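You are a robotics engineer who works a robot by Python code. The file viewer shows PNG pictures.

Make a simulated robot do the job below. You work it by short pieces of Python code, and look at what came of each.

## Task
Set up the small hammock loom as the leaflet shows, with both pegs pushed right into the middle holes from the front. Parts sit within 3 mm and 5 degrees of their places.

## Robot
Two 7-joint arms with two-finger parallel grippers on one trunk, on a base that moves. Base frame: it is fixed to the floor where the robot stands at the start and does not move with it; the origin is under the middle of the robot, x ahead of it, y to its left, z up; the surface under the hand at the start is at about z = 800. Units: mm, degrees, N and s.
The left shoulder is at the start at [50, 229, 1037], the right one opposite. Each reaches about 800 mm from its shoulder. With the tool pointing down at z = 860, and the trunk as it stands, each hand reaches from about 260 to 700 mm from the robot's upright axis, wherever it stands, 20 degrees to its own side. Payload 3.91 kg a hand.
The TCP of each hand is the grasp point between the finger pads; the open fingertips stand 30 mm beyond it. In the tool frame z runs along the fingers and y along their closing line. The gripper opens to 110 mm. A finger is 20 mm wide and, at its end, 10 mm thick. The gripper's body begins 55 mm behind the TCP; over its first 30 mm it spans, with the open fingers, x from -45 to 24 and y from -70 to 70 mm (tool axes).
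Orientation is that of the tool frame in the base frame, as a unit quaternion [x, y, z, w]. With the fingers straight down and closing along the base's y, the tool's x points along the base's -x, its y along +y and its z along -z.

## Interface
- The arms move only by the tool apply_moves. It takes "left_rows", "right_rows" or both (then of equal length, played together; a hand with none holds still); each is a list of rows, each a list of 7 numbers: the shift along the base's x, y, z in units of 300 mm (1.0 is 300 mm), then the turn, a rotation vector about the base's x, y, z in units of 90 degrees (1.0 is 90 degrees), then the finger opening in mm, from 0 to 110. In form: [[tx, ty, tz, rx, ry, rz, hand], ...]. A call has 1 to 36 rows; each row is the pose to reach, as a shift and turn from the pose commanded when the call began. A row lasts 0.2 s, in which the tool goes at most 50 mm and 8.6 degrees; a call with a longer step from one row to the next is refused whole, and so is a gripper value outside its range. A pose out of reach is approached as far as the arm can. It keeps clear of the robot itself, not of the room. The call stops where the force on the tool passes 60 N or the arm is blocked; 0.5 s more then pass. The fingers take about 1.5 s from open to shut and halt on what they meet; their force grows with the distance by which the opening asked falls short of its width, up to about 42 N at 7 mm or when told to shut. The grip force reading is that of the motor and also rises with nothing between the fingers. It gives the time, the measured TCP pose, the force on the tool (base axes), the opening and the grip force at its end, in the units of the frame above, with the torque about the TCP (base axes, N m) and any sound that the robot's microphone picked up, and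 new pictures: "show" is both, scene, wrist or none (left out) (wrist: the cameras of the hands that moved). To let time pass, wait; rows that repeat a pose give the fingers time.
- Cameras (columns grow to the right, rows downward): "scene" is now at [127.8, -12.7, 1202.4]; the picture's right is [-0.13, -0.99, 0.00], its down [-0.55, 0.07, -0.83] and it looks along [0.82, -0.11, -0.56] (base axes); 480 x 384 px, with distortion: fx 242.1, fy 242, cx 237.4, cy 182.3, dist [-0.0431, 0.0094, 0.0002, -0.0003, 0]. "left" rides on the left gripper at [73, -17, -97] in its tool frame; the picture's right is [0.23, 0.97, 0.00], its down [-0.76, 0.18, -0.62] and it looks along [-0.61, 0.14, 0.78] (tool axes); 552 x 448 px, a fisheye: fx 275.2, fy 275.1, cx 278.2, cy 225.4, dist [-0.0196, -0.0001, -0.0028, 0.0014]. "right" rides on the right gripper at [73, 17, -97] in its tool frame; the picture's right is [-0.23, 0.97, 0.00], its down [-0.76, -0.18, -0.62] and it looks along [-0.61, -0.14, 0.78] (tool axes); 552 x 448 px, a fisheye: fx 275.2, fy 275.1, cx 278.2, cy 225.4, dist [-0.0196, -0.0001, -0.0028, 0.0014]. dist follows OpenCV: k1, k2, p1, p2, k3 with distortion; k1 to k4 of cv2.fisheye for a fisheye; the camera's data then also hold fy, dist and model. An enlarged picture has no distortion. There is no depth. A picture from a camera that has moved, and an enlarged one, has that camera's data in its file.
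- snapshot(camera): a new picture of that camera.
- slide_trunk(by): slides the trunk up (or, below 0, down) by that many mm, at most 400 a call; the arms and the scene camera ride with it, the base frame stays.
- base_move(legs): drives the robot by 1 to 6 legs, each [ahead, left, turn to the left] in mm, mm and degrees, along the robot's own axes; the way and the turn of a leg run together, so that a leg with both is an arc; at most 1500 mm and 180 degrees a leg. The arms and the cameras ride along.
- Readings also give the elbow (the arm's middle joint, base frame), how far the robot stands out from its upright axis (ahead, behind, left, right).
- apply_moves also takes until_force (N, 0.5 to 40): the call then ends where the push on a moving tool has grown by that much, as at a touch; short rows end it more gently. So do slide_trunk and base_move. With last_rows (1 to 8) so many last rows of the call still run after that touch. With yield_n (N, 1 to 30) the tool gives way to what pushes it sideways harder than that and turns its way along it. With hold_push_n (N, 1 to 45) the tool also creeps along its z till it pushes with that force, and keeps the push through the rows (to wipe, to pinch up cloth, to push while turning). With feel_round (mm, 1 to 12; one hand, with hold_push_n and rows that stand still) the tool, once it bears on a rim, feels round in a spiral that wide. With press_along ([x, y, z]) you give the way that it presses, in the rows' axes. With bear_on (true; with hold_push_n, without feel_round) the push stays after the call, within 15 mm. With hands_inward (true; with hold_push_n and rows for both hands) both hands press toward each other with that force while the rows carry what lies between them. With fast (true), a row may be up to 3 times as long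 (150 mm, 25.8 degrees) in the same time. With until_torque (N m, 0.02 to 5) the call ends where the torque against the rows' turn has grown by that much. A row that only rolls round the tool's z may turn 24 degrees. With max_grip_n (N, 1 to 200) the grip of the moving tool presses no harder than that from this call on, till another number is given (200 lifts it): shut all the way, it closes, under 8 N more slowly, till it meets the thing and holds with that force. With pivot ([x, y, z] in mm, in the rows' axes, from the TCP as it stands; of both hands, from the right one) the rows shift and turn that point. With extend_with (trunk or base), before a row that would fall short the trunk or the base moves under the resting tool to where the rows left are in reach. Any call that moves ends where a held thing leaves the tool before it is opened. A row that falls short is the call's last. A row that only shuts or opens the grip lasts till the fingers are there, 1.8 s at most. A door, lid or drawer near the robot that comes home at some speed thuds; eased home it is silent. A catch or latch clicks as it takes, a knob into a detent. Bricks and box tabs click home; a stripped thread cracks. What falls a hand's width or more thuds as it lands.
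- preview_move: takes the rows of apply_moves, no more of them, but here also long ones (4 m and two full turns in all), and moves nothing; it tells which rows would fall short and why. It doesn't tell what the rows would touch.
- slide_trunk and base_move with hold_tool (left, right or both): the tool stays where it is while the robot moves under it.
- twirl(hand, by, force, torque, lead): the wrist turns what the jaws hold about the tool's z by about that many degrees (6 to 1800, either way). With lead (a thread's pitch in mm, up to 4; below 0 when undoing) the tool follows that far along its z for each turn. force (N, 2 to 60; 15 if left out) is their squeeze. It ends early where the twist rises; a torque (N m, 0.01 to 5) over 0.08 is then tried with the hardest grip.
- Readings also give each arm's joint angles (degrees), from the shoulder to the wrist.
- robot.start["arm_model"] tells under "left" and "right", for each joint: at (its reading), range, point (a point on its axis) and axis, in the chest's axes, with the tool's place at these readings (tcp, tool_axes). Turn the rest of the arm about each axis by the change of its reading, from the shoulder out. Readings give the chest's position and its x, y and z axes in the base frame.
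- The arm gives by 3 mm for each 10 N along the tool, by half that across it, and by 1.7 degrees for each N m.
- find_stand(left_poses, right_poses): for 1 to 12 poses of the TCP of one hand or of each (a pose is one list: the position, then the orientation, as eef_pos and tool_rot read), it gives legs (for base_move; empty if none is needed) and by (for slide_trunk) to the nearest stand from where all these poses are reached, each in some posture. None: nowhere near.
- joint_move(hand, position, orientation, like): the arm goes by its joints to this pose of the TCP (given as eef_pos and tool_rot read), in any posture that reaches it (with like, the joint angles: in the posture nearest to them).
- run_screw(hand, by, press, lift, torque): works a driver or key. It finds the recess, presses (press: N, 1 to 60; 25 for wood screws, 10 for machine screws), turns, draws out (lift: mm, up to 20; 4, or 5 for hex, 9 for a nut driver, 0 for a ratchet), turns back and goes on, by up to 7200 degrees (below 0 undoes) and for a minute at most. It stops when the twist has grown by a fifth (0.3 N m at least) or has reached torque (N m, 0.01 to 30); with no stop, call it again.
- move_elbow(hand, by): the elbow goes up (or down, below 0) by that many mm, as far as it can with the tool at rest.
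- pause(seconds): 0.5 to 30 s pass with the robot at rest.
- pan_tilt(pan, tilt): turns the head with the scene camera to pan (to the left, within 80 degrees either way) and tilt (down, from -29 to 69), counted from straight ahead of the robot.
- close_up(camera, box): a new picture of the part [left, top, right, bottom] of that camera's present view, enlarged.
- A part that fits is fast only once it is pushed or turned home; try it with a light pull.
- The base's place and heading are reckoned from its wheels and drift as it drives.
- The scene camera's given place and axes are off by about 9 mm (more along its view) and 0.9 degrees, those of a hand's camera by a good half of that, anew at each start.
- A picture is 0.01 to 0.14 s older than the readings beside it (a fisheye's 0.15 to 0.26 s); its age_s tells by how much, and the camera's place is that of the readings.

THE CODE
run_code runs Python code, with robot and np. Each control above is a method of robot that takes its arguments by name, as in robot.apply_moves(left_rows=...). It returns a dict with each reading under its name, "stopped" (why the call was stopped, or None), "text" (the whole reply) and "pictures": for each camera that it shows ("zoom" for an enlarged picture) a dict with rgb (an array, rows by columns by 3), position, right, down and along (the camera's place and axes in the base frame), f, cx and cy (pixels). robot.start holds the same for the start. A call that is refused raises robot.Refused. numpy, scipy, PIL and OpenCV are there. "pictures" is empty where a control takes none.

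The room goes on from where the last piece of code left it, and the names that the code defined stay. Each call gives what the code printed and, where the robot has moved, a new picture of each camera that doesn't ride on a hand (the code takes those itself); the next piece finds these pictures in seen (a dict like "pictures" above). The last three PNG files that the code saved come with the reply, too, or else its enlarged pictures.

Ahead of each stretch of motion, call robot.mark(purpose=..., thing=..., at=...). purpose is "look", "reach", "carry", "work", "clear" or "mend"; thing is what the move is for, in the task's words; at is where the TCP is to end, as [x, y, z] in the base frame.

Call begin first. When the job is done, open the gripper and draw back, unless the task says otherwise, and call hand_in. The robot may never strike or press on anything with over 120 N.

Request:
begin()

```text
The code runs in /workdir/runs/start0.
time_s: 0.0
left_eef_pos: [521.9, 72.6, 1084.0]
left_tool_rot: [0.0, 1.0, 0.0, 0.001]
left_wrist_force: [0.1, -0.7, 0.2]
left_moment: [-0.03, 0.03, 0.02]
left_width: 110.0
left_finger_force: 0.0
left_joint angles: [112.1, 12.4, -81.1, 59.4, -77.4, 112.2, -128.7]
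left_elbow: [336.6, 275.3, 1153.2]
right_eef_pos: [396.5, -317.7, 1157.0]
right_tool_rot: [0.0, 1.0, 0.0, 0.0]
right_wrist_force: [-0.7, -0.3, -0.4]
right_moment: [0.04, 0.0, -0.01]
right_width: 110.1
right_finger_force: 0.1
right_joint angles: [-16.3, 137.4, 39.3, 86.2, -44.6, 103.9, -154.4]
right_elbow: [131.9, -432.1, 1260.1]
trunk travel left (down, up): [-257.0, 246.0]
robot x, y, heading: [1.8, -0.4, -0.3]
stands out: [569.0, 295.0, 344.0, 503.0]
chest position: [0.0, -0.1, 1037.3]
chest axes: [[1.0, 0.0, 0.0], [0.0, 1.0, 0.0], [0.0, 0.0, 1.0]]
head pan, tilt: [-7.3, 33.8]
at 0 s; pictures: scene
```

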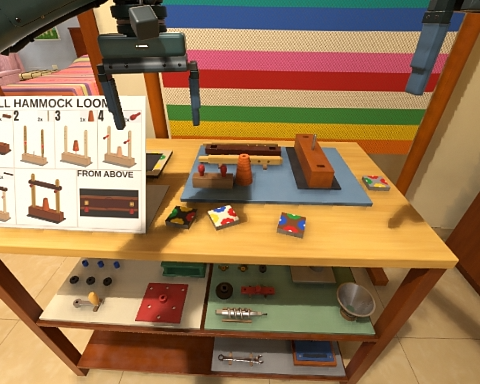

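```python
from PIL import Image
import json
print(robot.start.keys())
print(robot.start['text'])
def save(p,name,scale=1):
    im=Image.fromarray(np.asarray(p['rgb']).astype('uint8'))
    if scale!=1: im=im.resize((int(im.width*scale),int(im.height*scale)),Image.LANCZOS)
    im.save(name)
r=robot.close_up(camera='scene',box=[0,85,160,235]); z1=r['pictures']['zoom']; save(z1,'a.png')
print({k:v for k,v in z1.items() if k!='rgb'}, z1['rgb'].shape)
r=robot.close_up(camera='scene',box=[170,110,380,240]); z2=r['pictures']['zoom']; save(z2,'b.png')
print(robot.start['arm_model'])
```

```text
dict_keys(['stopped', 'text', 'time_s', 'left_eef_pos', 'left_tool_rot', 'left_wrist_force', 'left_moment', 'left_width', 'left_finger_force', 'left_joint angles', 'left_elbow', 'right_eef_pos', 'right_tool_rot', 'right_wrist_force', 'right_moment', 'right_width', 'right_finger_force', 'right_joint angles', 'right_elbow', 'trunk travel left (down, up)', 'robot x, y, heading', 'stands out', 'chest position', 'chest axes', 'head pan, tilt', 'pictures', 'arm_model'])
time_s: 0.0
left_eef_pos: [521.9, 72.6, 1084.0]
left_tool_rot: [0.0, 1.0, 0.0, 0.001]
left_wrist_force: [0.1, -0.7, 0.2]
left_moment: [-0.03, 0.03, 0.02]
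left_width: 110.0
left_finger_force: 0.0
left_joint angles: [112.1, 12.4, -81.1, 59.4, -77.4, 112.2, -128.7]
left_elbow: [336.6, 275.3, 1153.2]
right_eef_pos: [396.5, -317.7, 1157.0]
right_tool_rot: [0.0, 1.0, 0.0, 0.0]
right_wrist_force: [-0.7, -0.3, -0.4]
right_moment: [0.04, 0.0, -0.01]
right_width: 110.1
right_finger_force: 0.1
right_joint angles: [-16.3, 137.4, 39.3, 86.2, -44.6, 103.9, -154.4]
right_elbow: [131.9, -432.1, 1260.1]
trunk travel left (down, up): [-257.0, 246.0]
robot x, y, heading: [1.8, -0.4, -0.3]
stands out: [569.0, 295.0, 344.0, 503.0]
chest position: [0.0, -0.1, 1037.3]
chest axes: [[1.0, 0.0, 0.0], [0.0, 1.0, 0.0], [0.0, 0.0, 1.0]]
head pan, tilt: [-7.3, 33.8]
{'position': array([ 127.8,  -12.7, 1202.4]), 'right': array([-0.1278, -0.9918,  0.    ]), 'down': array([-0.5513,  0.0711, -0.8313]), 'along': array([ 0.8244, -0.1063, -0.5559]), 'f': 596.4, 'cx': 639.5, 'cy': 249.3, 'age_s': 0.035} (384, 480, 3)
{'left': {'at': [112.1, 12.36, -81.07, 59.43, -77.4, 112.23, -128.73], 'range': [[-66.0, 170.0], [-23.0, 147.0], [-147.0, 147.0], [2.0, 144.0], [-164.0, 164.0], [-115.0, 115.0], [-172.0, 172.0]], 'point': [[50.0, 164.6, 0.0], [50.0, 229.0, 0.0], [134.2, 248.9, 34.2], [333.3, 276.1, 118.4], [403.1, 220.2, 158.8], [521.1, 73.0, 236.2], [521.2, 72.9, 181.2]], 'axis': [[0.0, -1.0, 0.0], [-0.3762, 0.0, 0.9265], [-0.9051, -0.2141, -0.3675], [0.4024, -0.1517, -0.9028], [-0.5787, 0.722, -0.3793], [0.7801, 0.6257, 0.001], [-0.0014, 0.0002, 1.0]], 'slides': [False, False, False, False, False, False, False], 'tcp': [521.4, 72.9, 46.2], 'tool_axes': [[-1.0, -0.0001, -0.0014], [-0.0001, 1.0, -0.0002], [0.0014, -0.0002, -1.0]]}, 'right': {'at': [-16.28, 137.36, 39.27, 86.21, -44.56, 103.91, -154.35], 'range': [[-66.0, 170.0], [-23.0, 147.0], [-147.0, 147.0], [2.0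, 144.0], [-164.0, 164.0], [-115.0, 115.0], [-172.0, 172.0]], 'point': [[50.0, -164.6, 0.0], [50.0, -229.0, 0.0], [69.2, -292.0, 65.7], [131.2, -429.7, 222.8], [218.2, -403.5, 259.7], [396.7, -317.9, 308.8], [396.7, -317.9, 253.8]], 'axis': [[0.0, -1.0, 0.0], [-0.9599, 0.0, 0.2804], [0.2063, -0.6774, 0.7061], [-0.4606, 0.5695, 0.6809], [0.8751, 0.4199, 0.2407], [-0.4325, 0.9016, -0.0003], [0.0005, -0.0001, -1.0]], 'slides': [False, False, False, False, False, False, False], 'tcp': [396.8, -317.9, 118.8], 'tool_axes': [[-1.0, 0.0003, -0.0005], [0.0003, 1.0, -0.0001], [0.0005, -0.0001, -1.0]]}}
at 0 s; pictures: a.png, b.png
```

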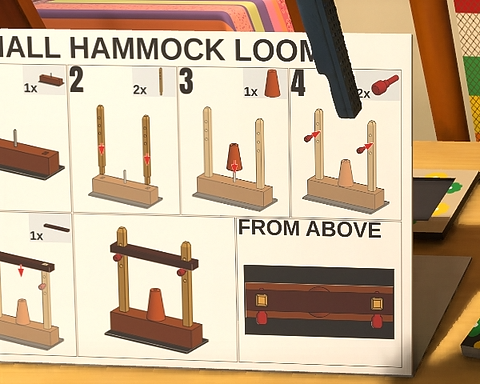

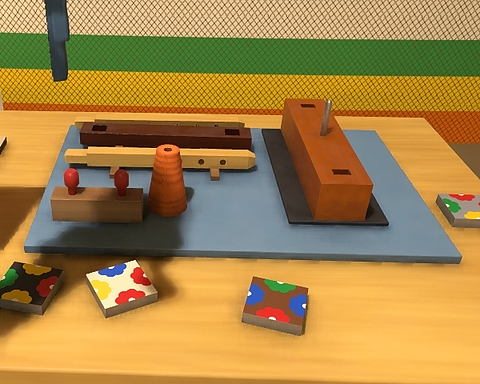

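```python
def cu(cam,box,name=None,scale=2):
    r=robot.close_up(camera=cam,box=box); z=r['pictures']['zoom']
    if name: save(z,name,scale)
    return z
S0=robot.snapshot(camera='scene')['pictures']['scene']
A1=cu('scene',[185,130,265,194],'a.png')
A2=cu('scene',[225,120,305,184],'b.png')
A3=cu('scene',[272,128,352,200],'c.png')
```

```text
at 0 s; pictures: a.png, b.png, c.png
```

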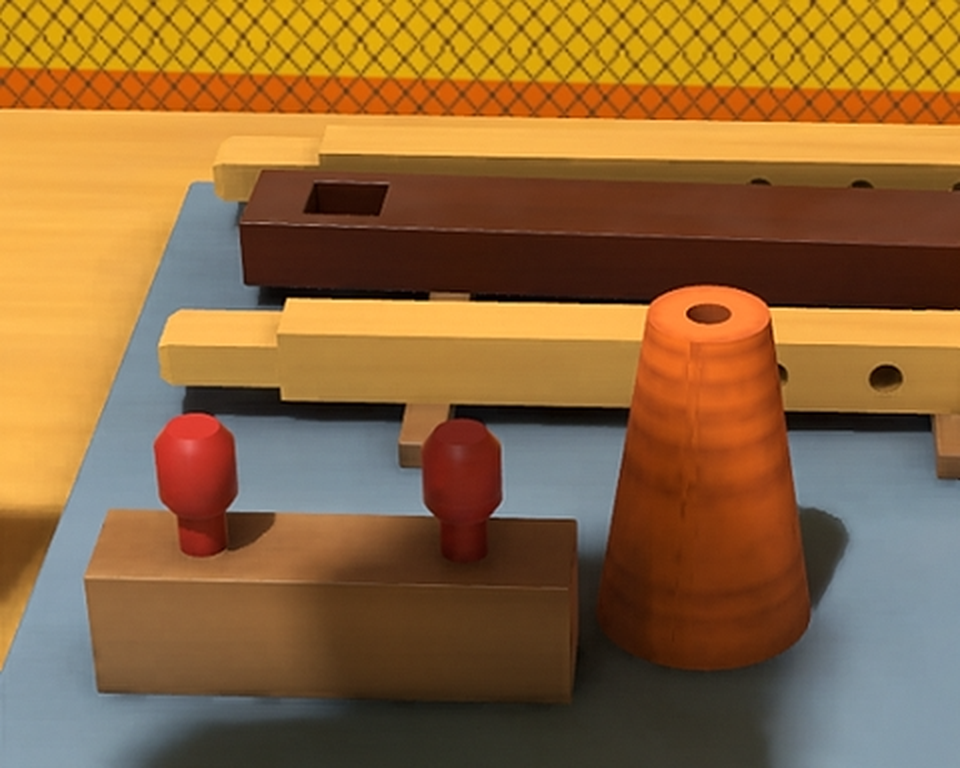

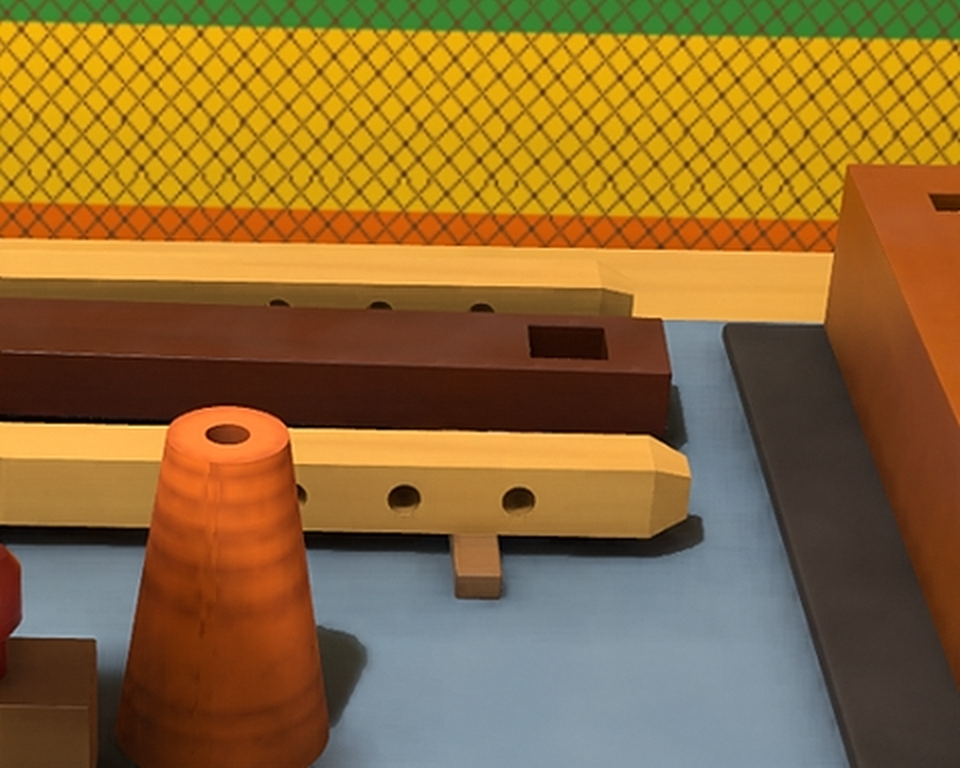

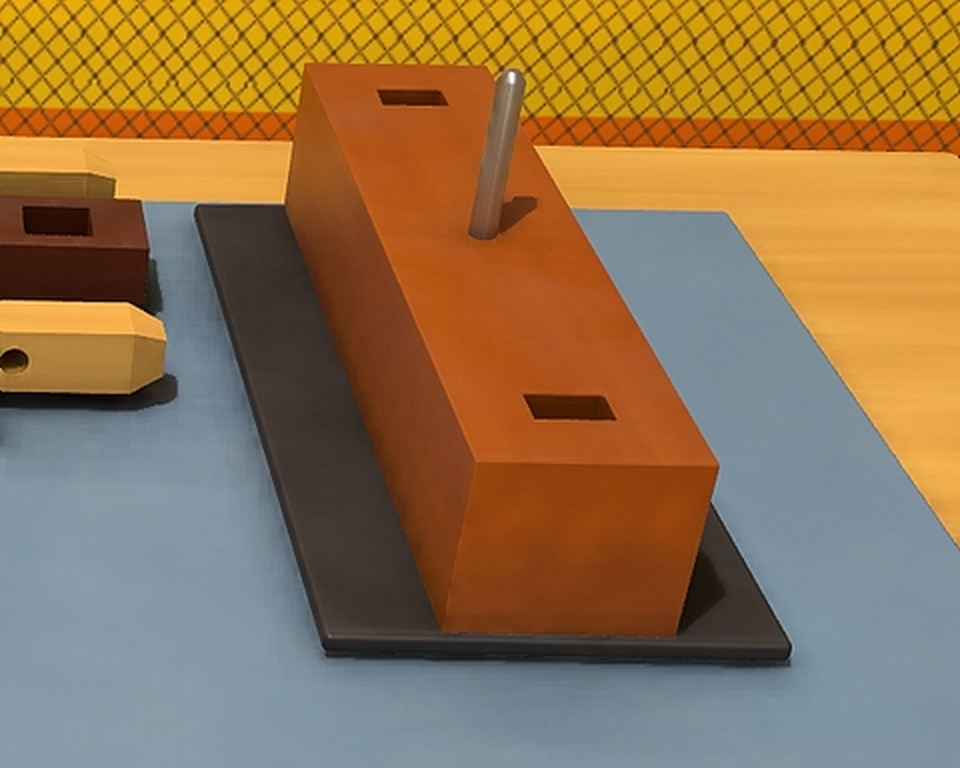

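```python
L0=robot.snapshot(camera='left')['pictures']['left']; save(L0,'l.png',2)
R0=robot.snapshot(camera='right')['pictures']['right']; save(R0,'r.png',2)
robot.mark(purpose='look',thing='leaflet',at=[521.9,72.6,1084.0])
r=robot.pan_tilt(pan=22,tilt=30)
S1=r['pictures']['scene']
```

```text
at 1 s; pictures: scene, l.png, r.png
```

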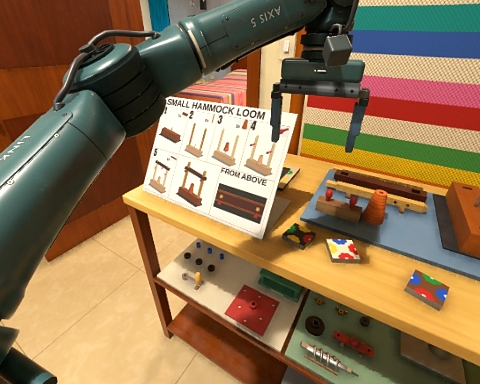

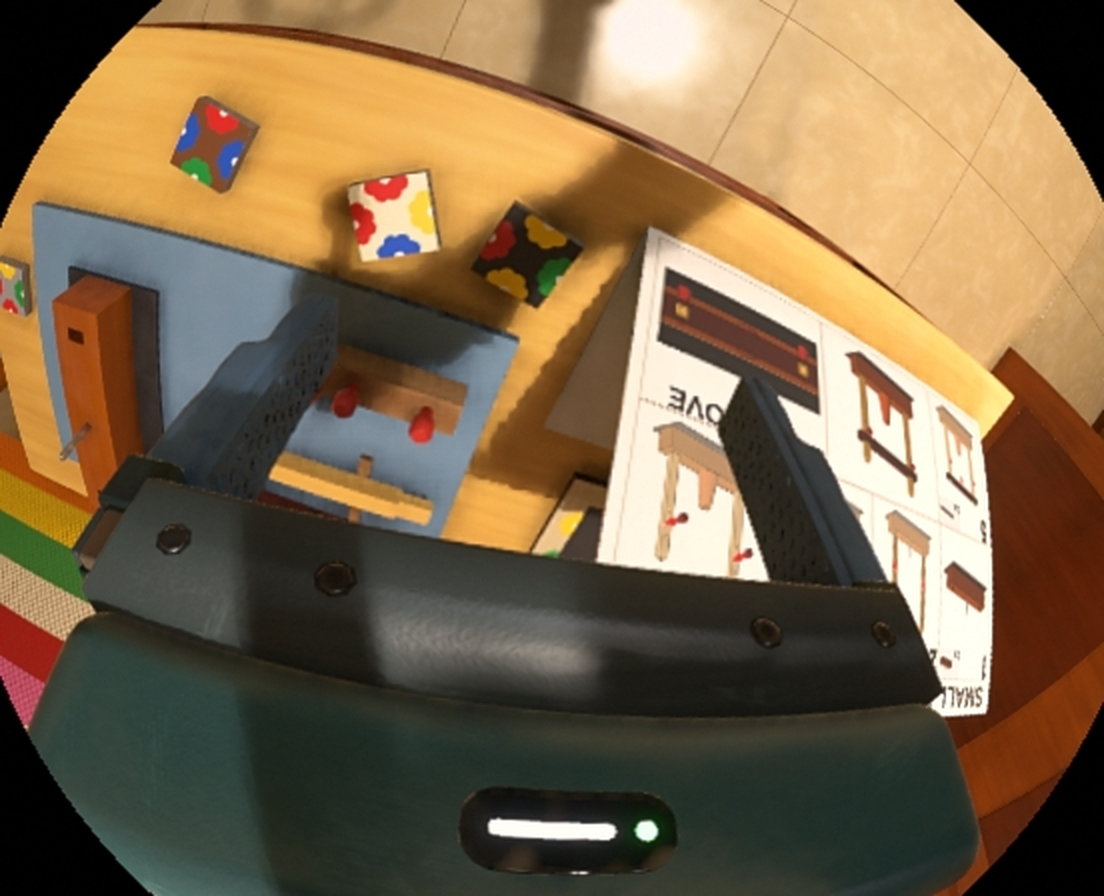

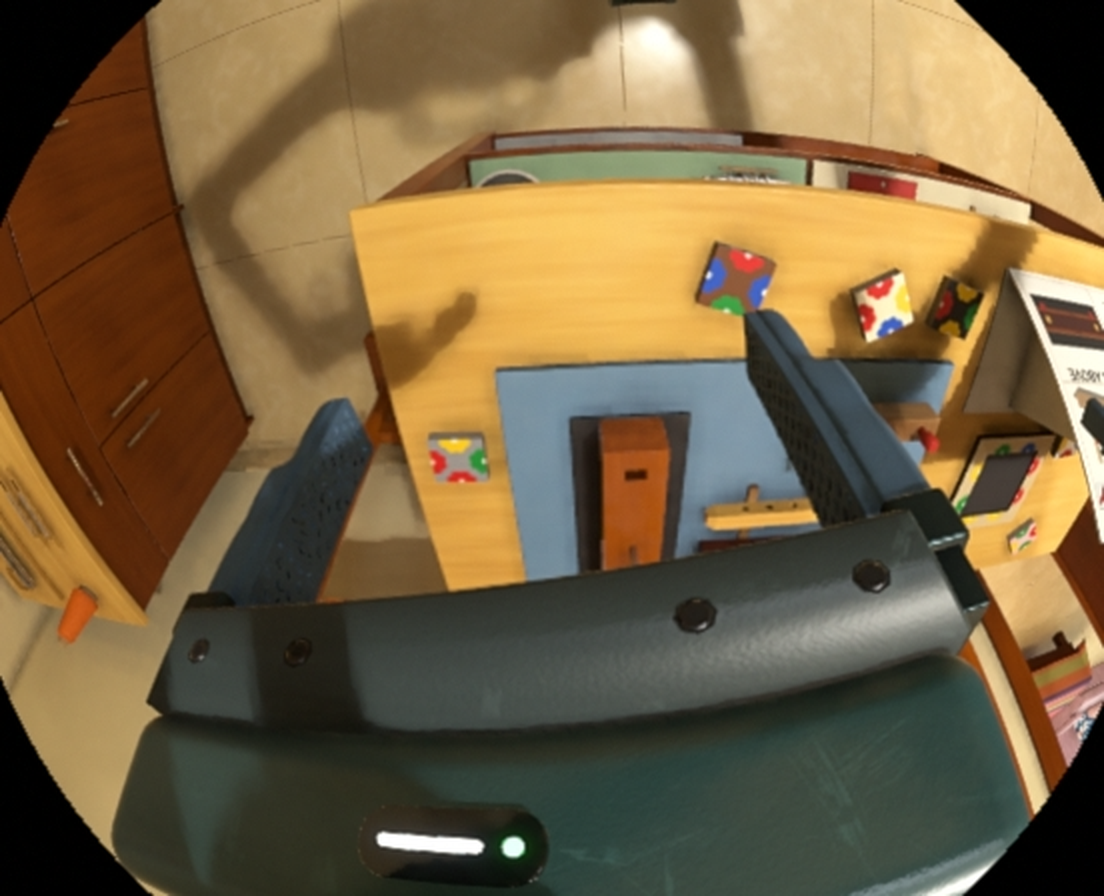

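```python
cu('scene',[140,90,300,240],'a.png')
cu('scene',[150,100,230,164],'b.png')
cu('scene',[208,110,288,174],'c.png')
```

```text
at 1 s; pictures: a.png, b.png, c.png
```

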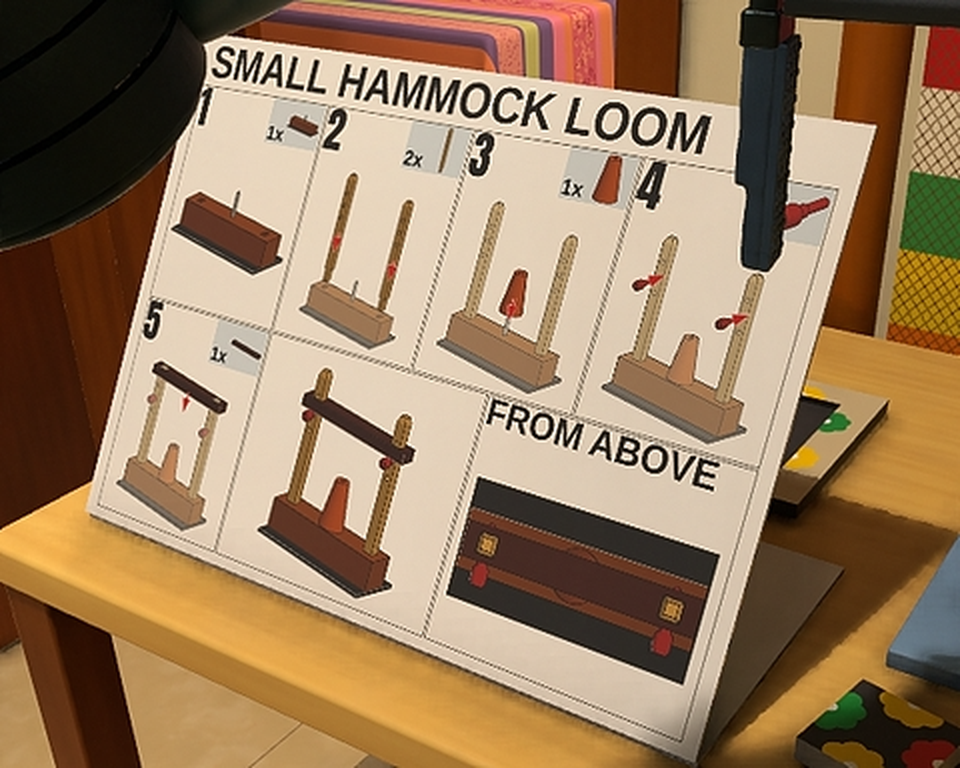

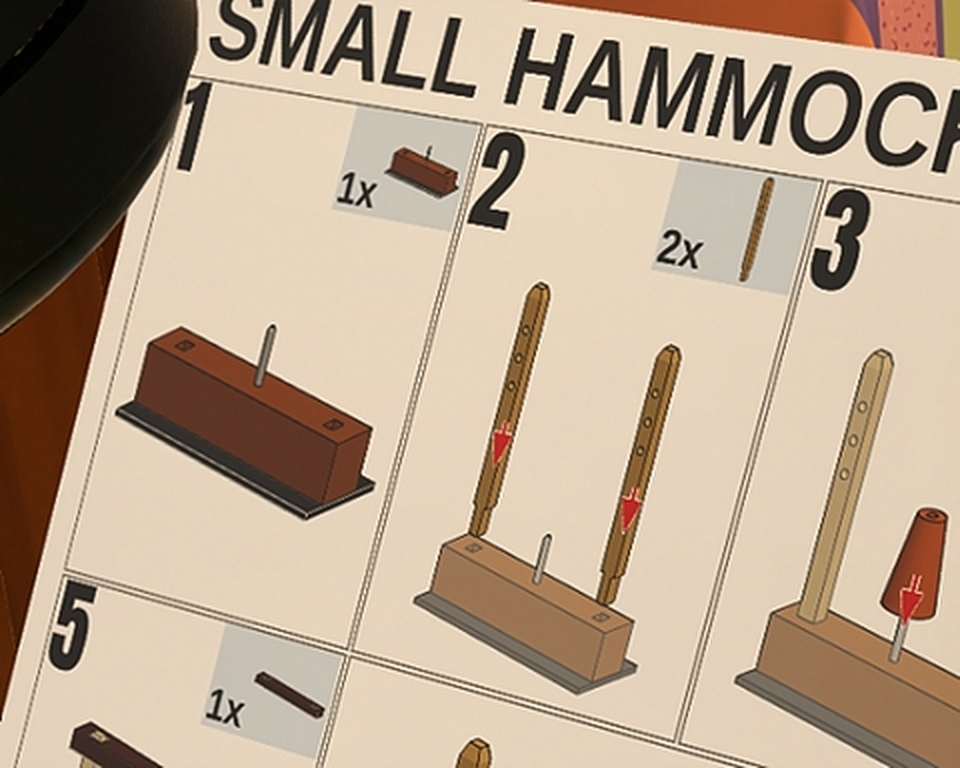

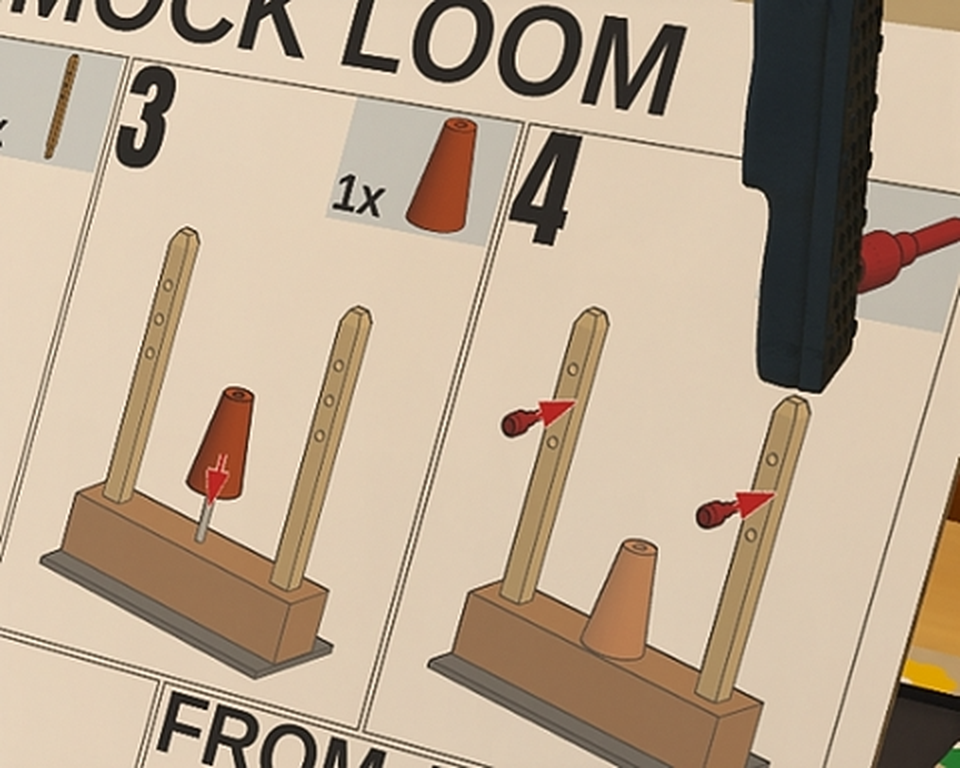

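```python
cu('scene',[140,145,220,209],'a.png')
cu('scene',[200,165,280,229],'b.png')
B1=cu('scene',[310,160,430,240],'c.png')
```

```text
at 1 s; pictures: a.png, b.png, c.png
```

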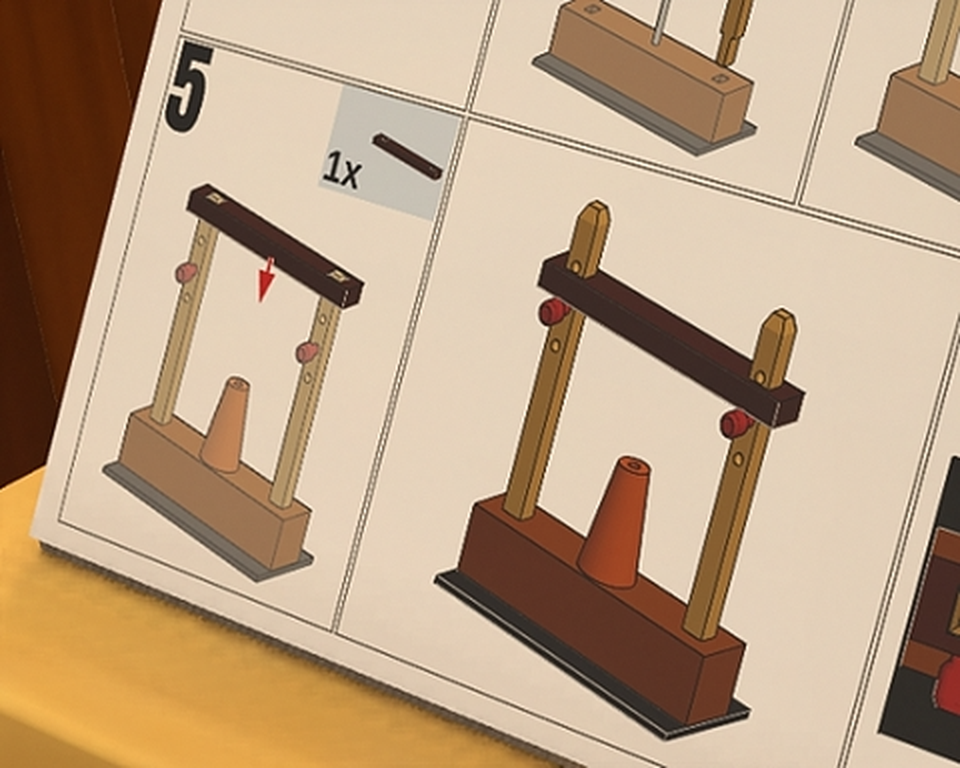

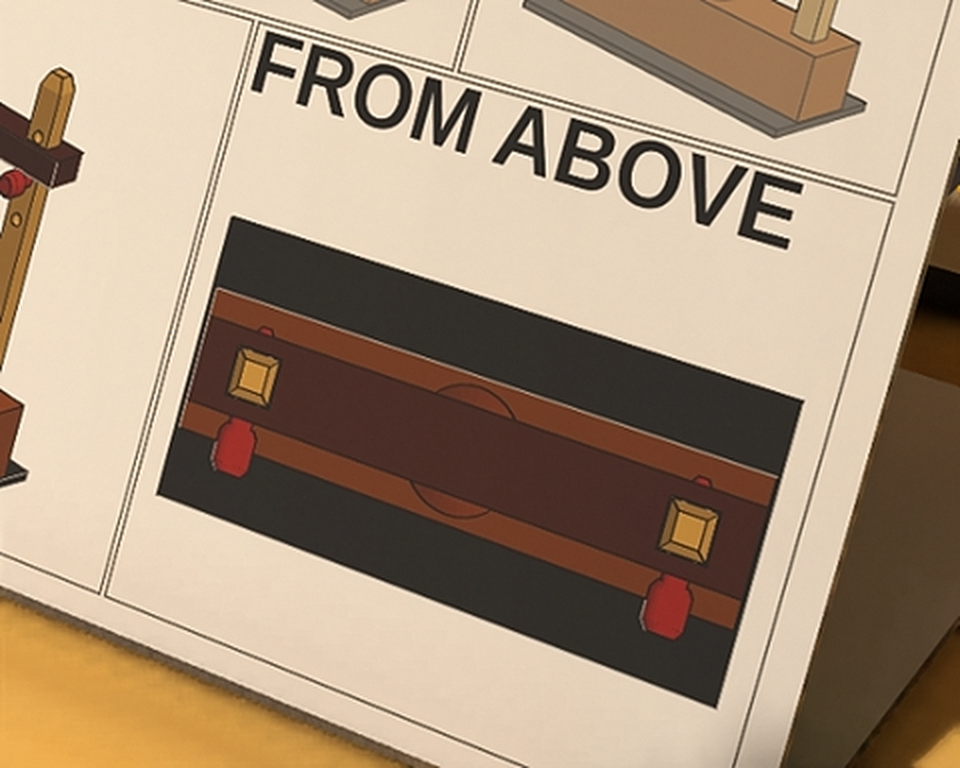

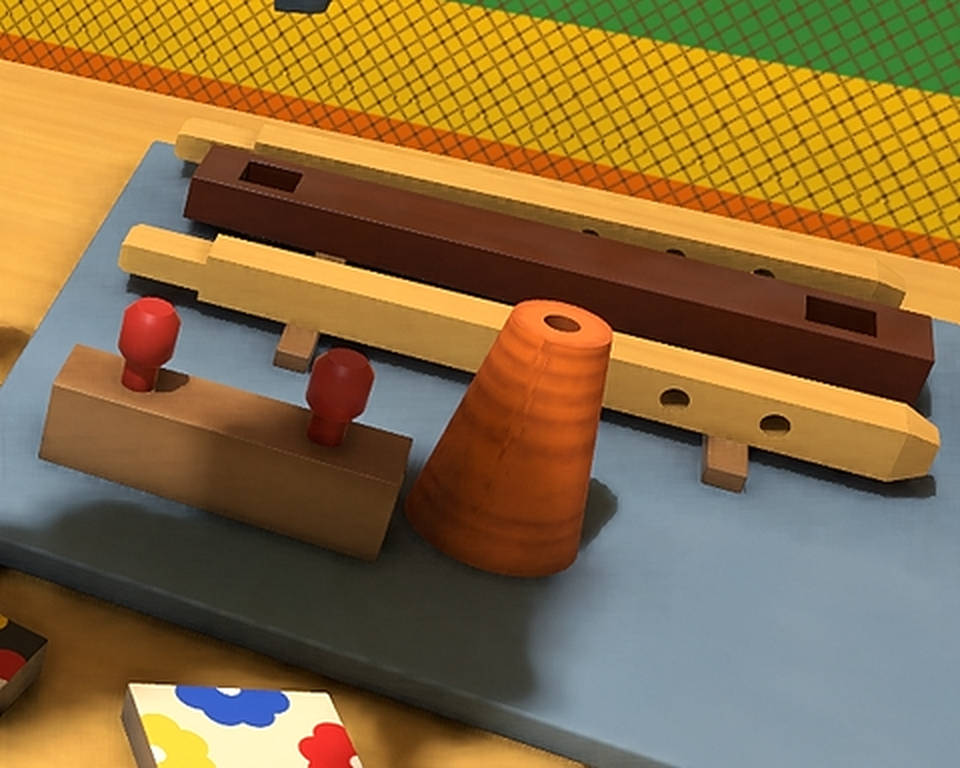

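```python
import cv2
from scipy.spatial.transform import Rotation as Rot, Slerp
Z=cu('scene',[200,165,280,229])
im=cv2.resize(Z['rgb'],None,fx=2,fy=2,interpolation=cv2.INTER_CUBIC)
src=np.float32([[232,216],[804,401],[718,708],[156,494]])
dst=np.float32([[50,50],[1150,50],[1150,600],[50,600]])
H=cv2.getPerspectiveTransform(src,dst)
Image.fromarray(cv2.warpPerspective(im,H,(1200,650),flags=cv2.INTER_CUBIC)).save('a.png')
print({k:v for k,v in L0.items() if k!='rgb'})
print({k:v for k,v in S0.items() if k!='rgb'})
LZ1=cu('left',[320,125,420,215],'b.png')
RZ1=cu('right',[270,195,370,290],'c.png')
print({k:v for k,v in RZ1.items() if k!='rgb'})
```

```text
{'position': array([ 448.8,   55.7, 1181.7]), 'right': array([-0.2269,  0.9739, -0.0013]), 'down': array([0.7606, 0.1781, 0.6244]), 'along': array([ 0.6083,  0.1406, -0.7811]), 'f': 275.2, 'cx': 278.2, 'cy': 225.4, 'fy': 275.1, 'dist': array([-0.0196, -0.0001, -0.0028,  0.0014]), 'model': 'fisheye', 'age_s': 0.178}
{'position': array([ 127.8,  -12.7, 1202.4]), 'right': array([-0.1278, -0.9918,  0.    ]), 'down': array([-0.5513,  0.0711, -0.8313]), 'along': array([ 0.8244, -0.1063, -0.5559]), 'f': 242.1, 'cx': 237.4, 'cy': 182.3, 'fy': 242.0, 'dist': array([-0.0431,  0.0094,  0.0002, -0.0003,  0.    ]), 'model': 'radial', 'age_s': 0.035}
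{'position': array([ 323.1, -299.7, 1254. ]), 'right': array([2.274e-01, 9.738e-01, 2.000e-04]), 'down': array([ 0.7615, -0.1778,  0.6233]), 'along': array([ 0.6071, -0.1415, -0.7819]), 'f': 1434.0, 'cx': 43.4, 'cy': 179.5, 'age_s': 0.209}
at 1 s; pictures: a.png, b.png, c.png
```

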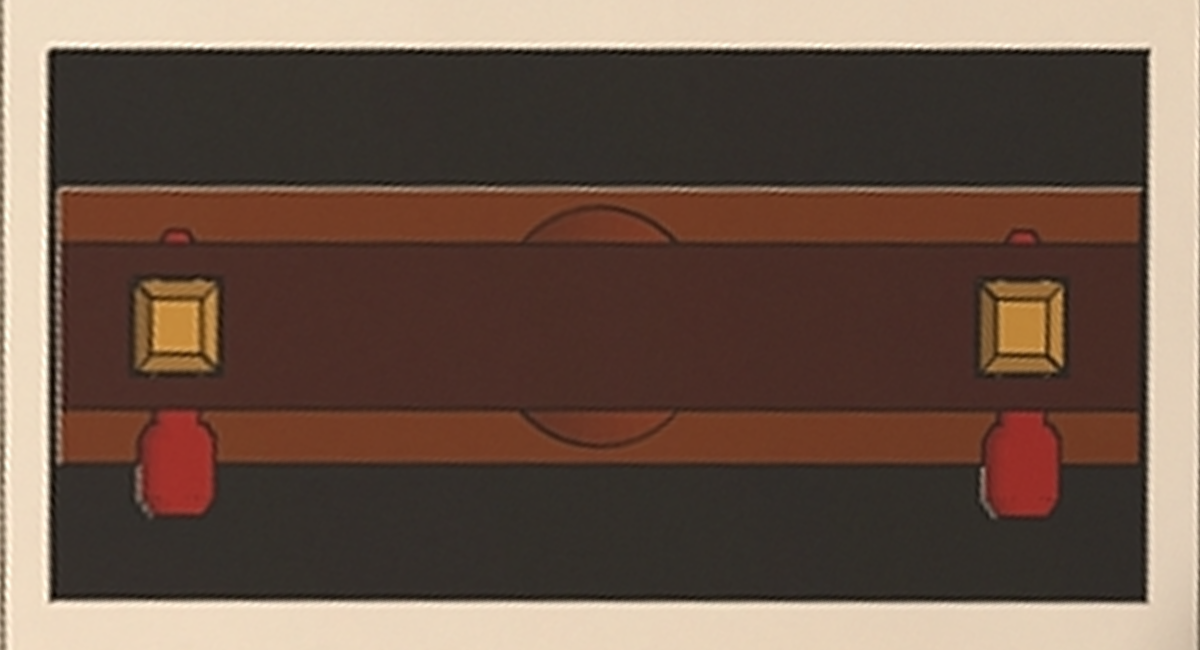

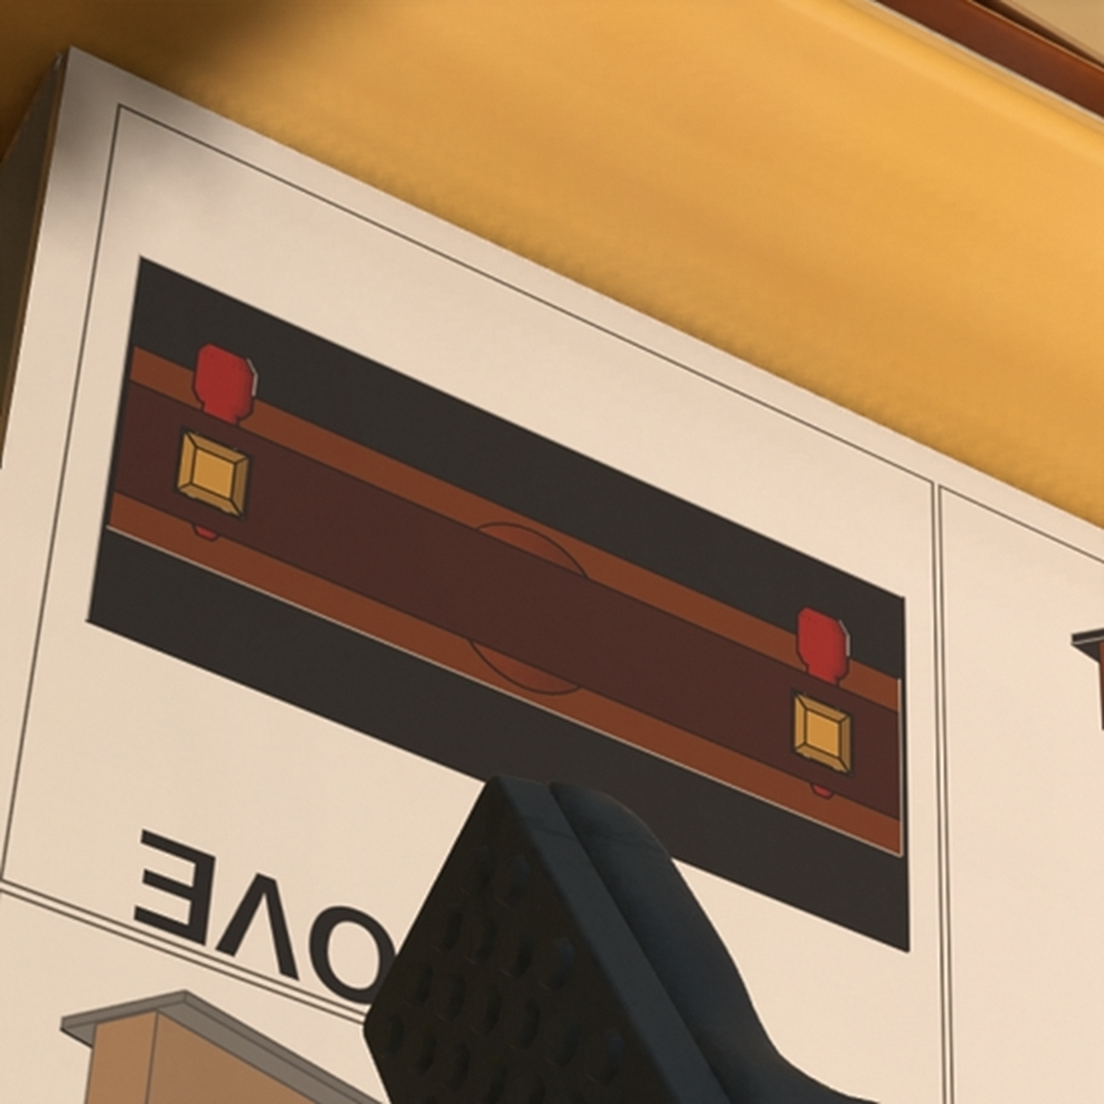

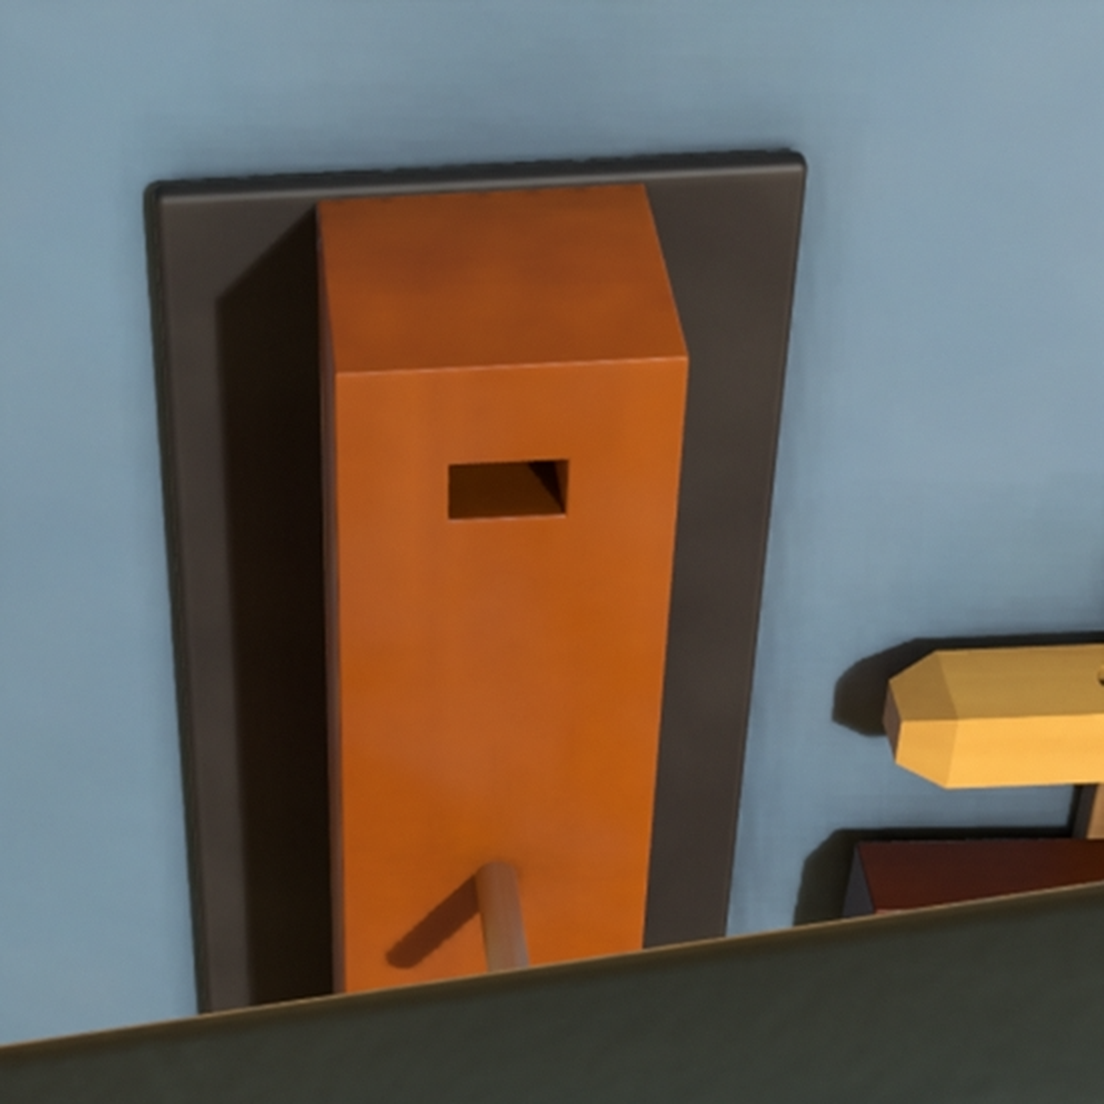

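```python
LZ2=cu('left',[10,120,130,250],'a.png')
LZ3=cu('left',[130,160,240,270],'b.png')
RZ2=cu('right',[340,220,420,290],'c.png')
for p in (LZ2,LZ3,RZ2): print({k:v for k,v in p.items() if k!='rgb'},p['rgb'].shape)
```

```text
{'position': array([ 448.8,   55.7, 1181.7]), 'right': array([-0.2269,  0.9739, -0.0013]), 'down': array([0.7606, 0.1781, 0.6244]), 'along': array([ 0.6083,  0.1406, -0.7811]), 'f': 497.1, 'cx': 851.9, 'cy': 408.0, 'age_s': 0.185} (552, 552, 3)
{'position': array([ 448.8,   55.7, 1181.7]), 'right': array([-0.2269,  0.9739, -0.0013]), 'down': array([0.7606, 0.1781, 0.6244]), 'along': array([ 0.6083,  0.1406, -0.7811]), 'f': 1157.9, 'cx': 713.4, 'cy': 327.3, 'age_s': 0.185} (552, 552, 3)
{'position': array([ 323.1, -299.7, 1254. ]), 'right': array([2.274e-01, 9.738e-01, 2.000e-04]), 'down': array([ 0.7615, -0.1778,  0.6233]), 'along': array([ 0.6071, -0.1415, -0.7819]), 'f': 1557.0, 'cx': -355.9, 'cy': 85.9, 'age_s': 0.209} (552, 552, 3)
at 1 s; pictures: a.png, b.png, c.png
```

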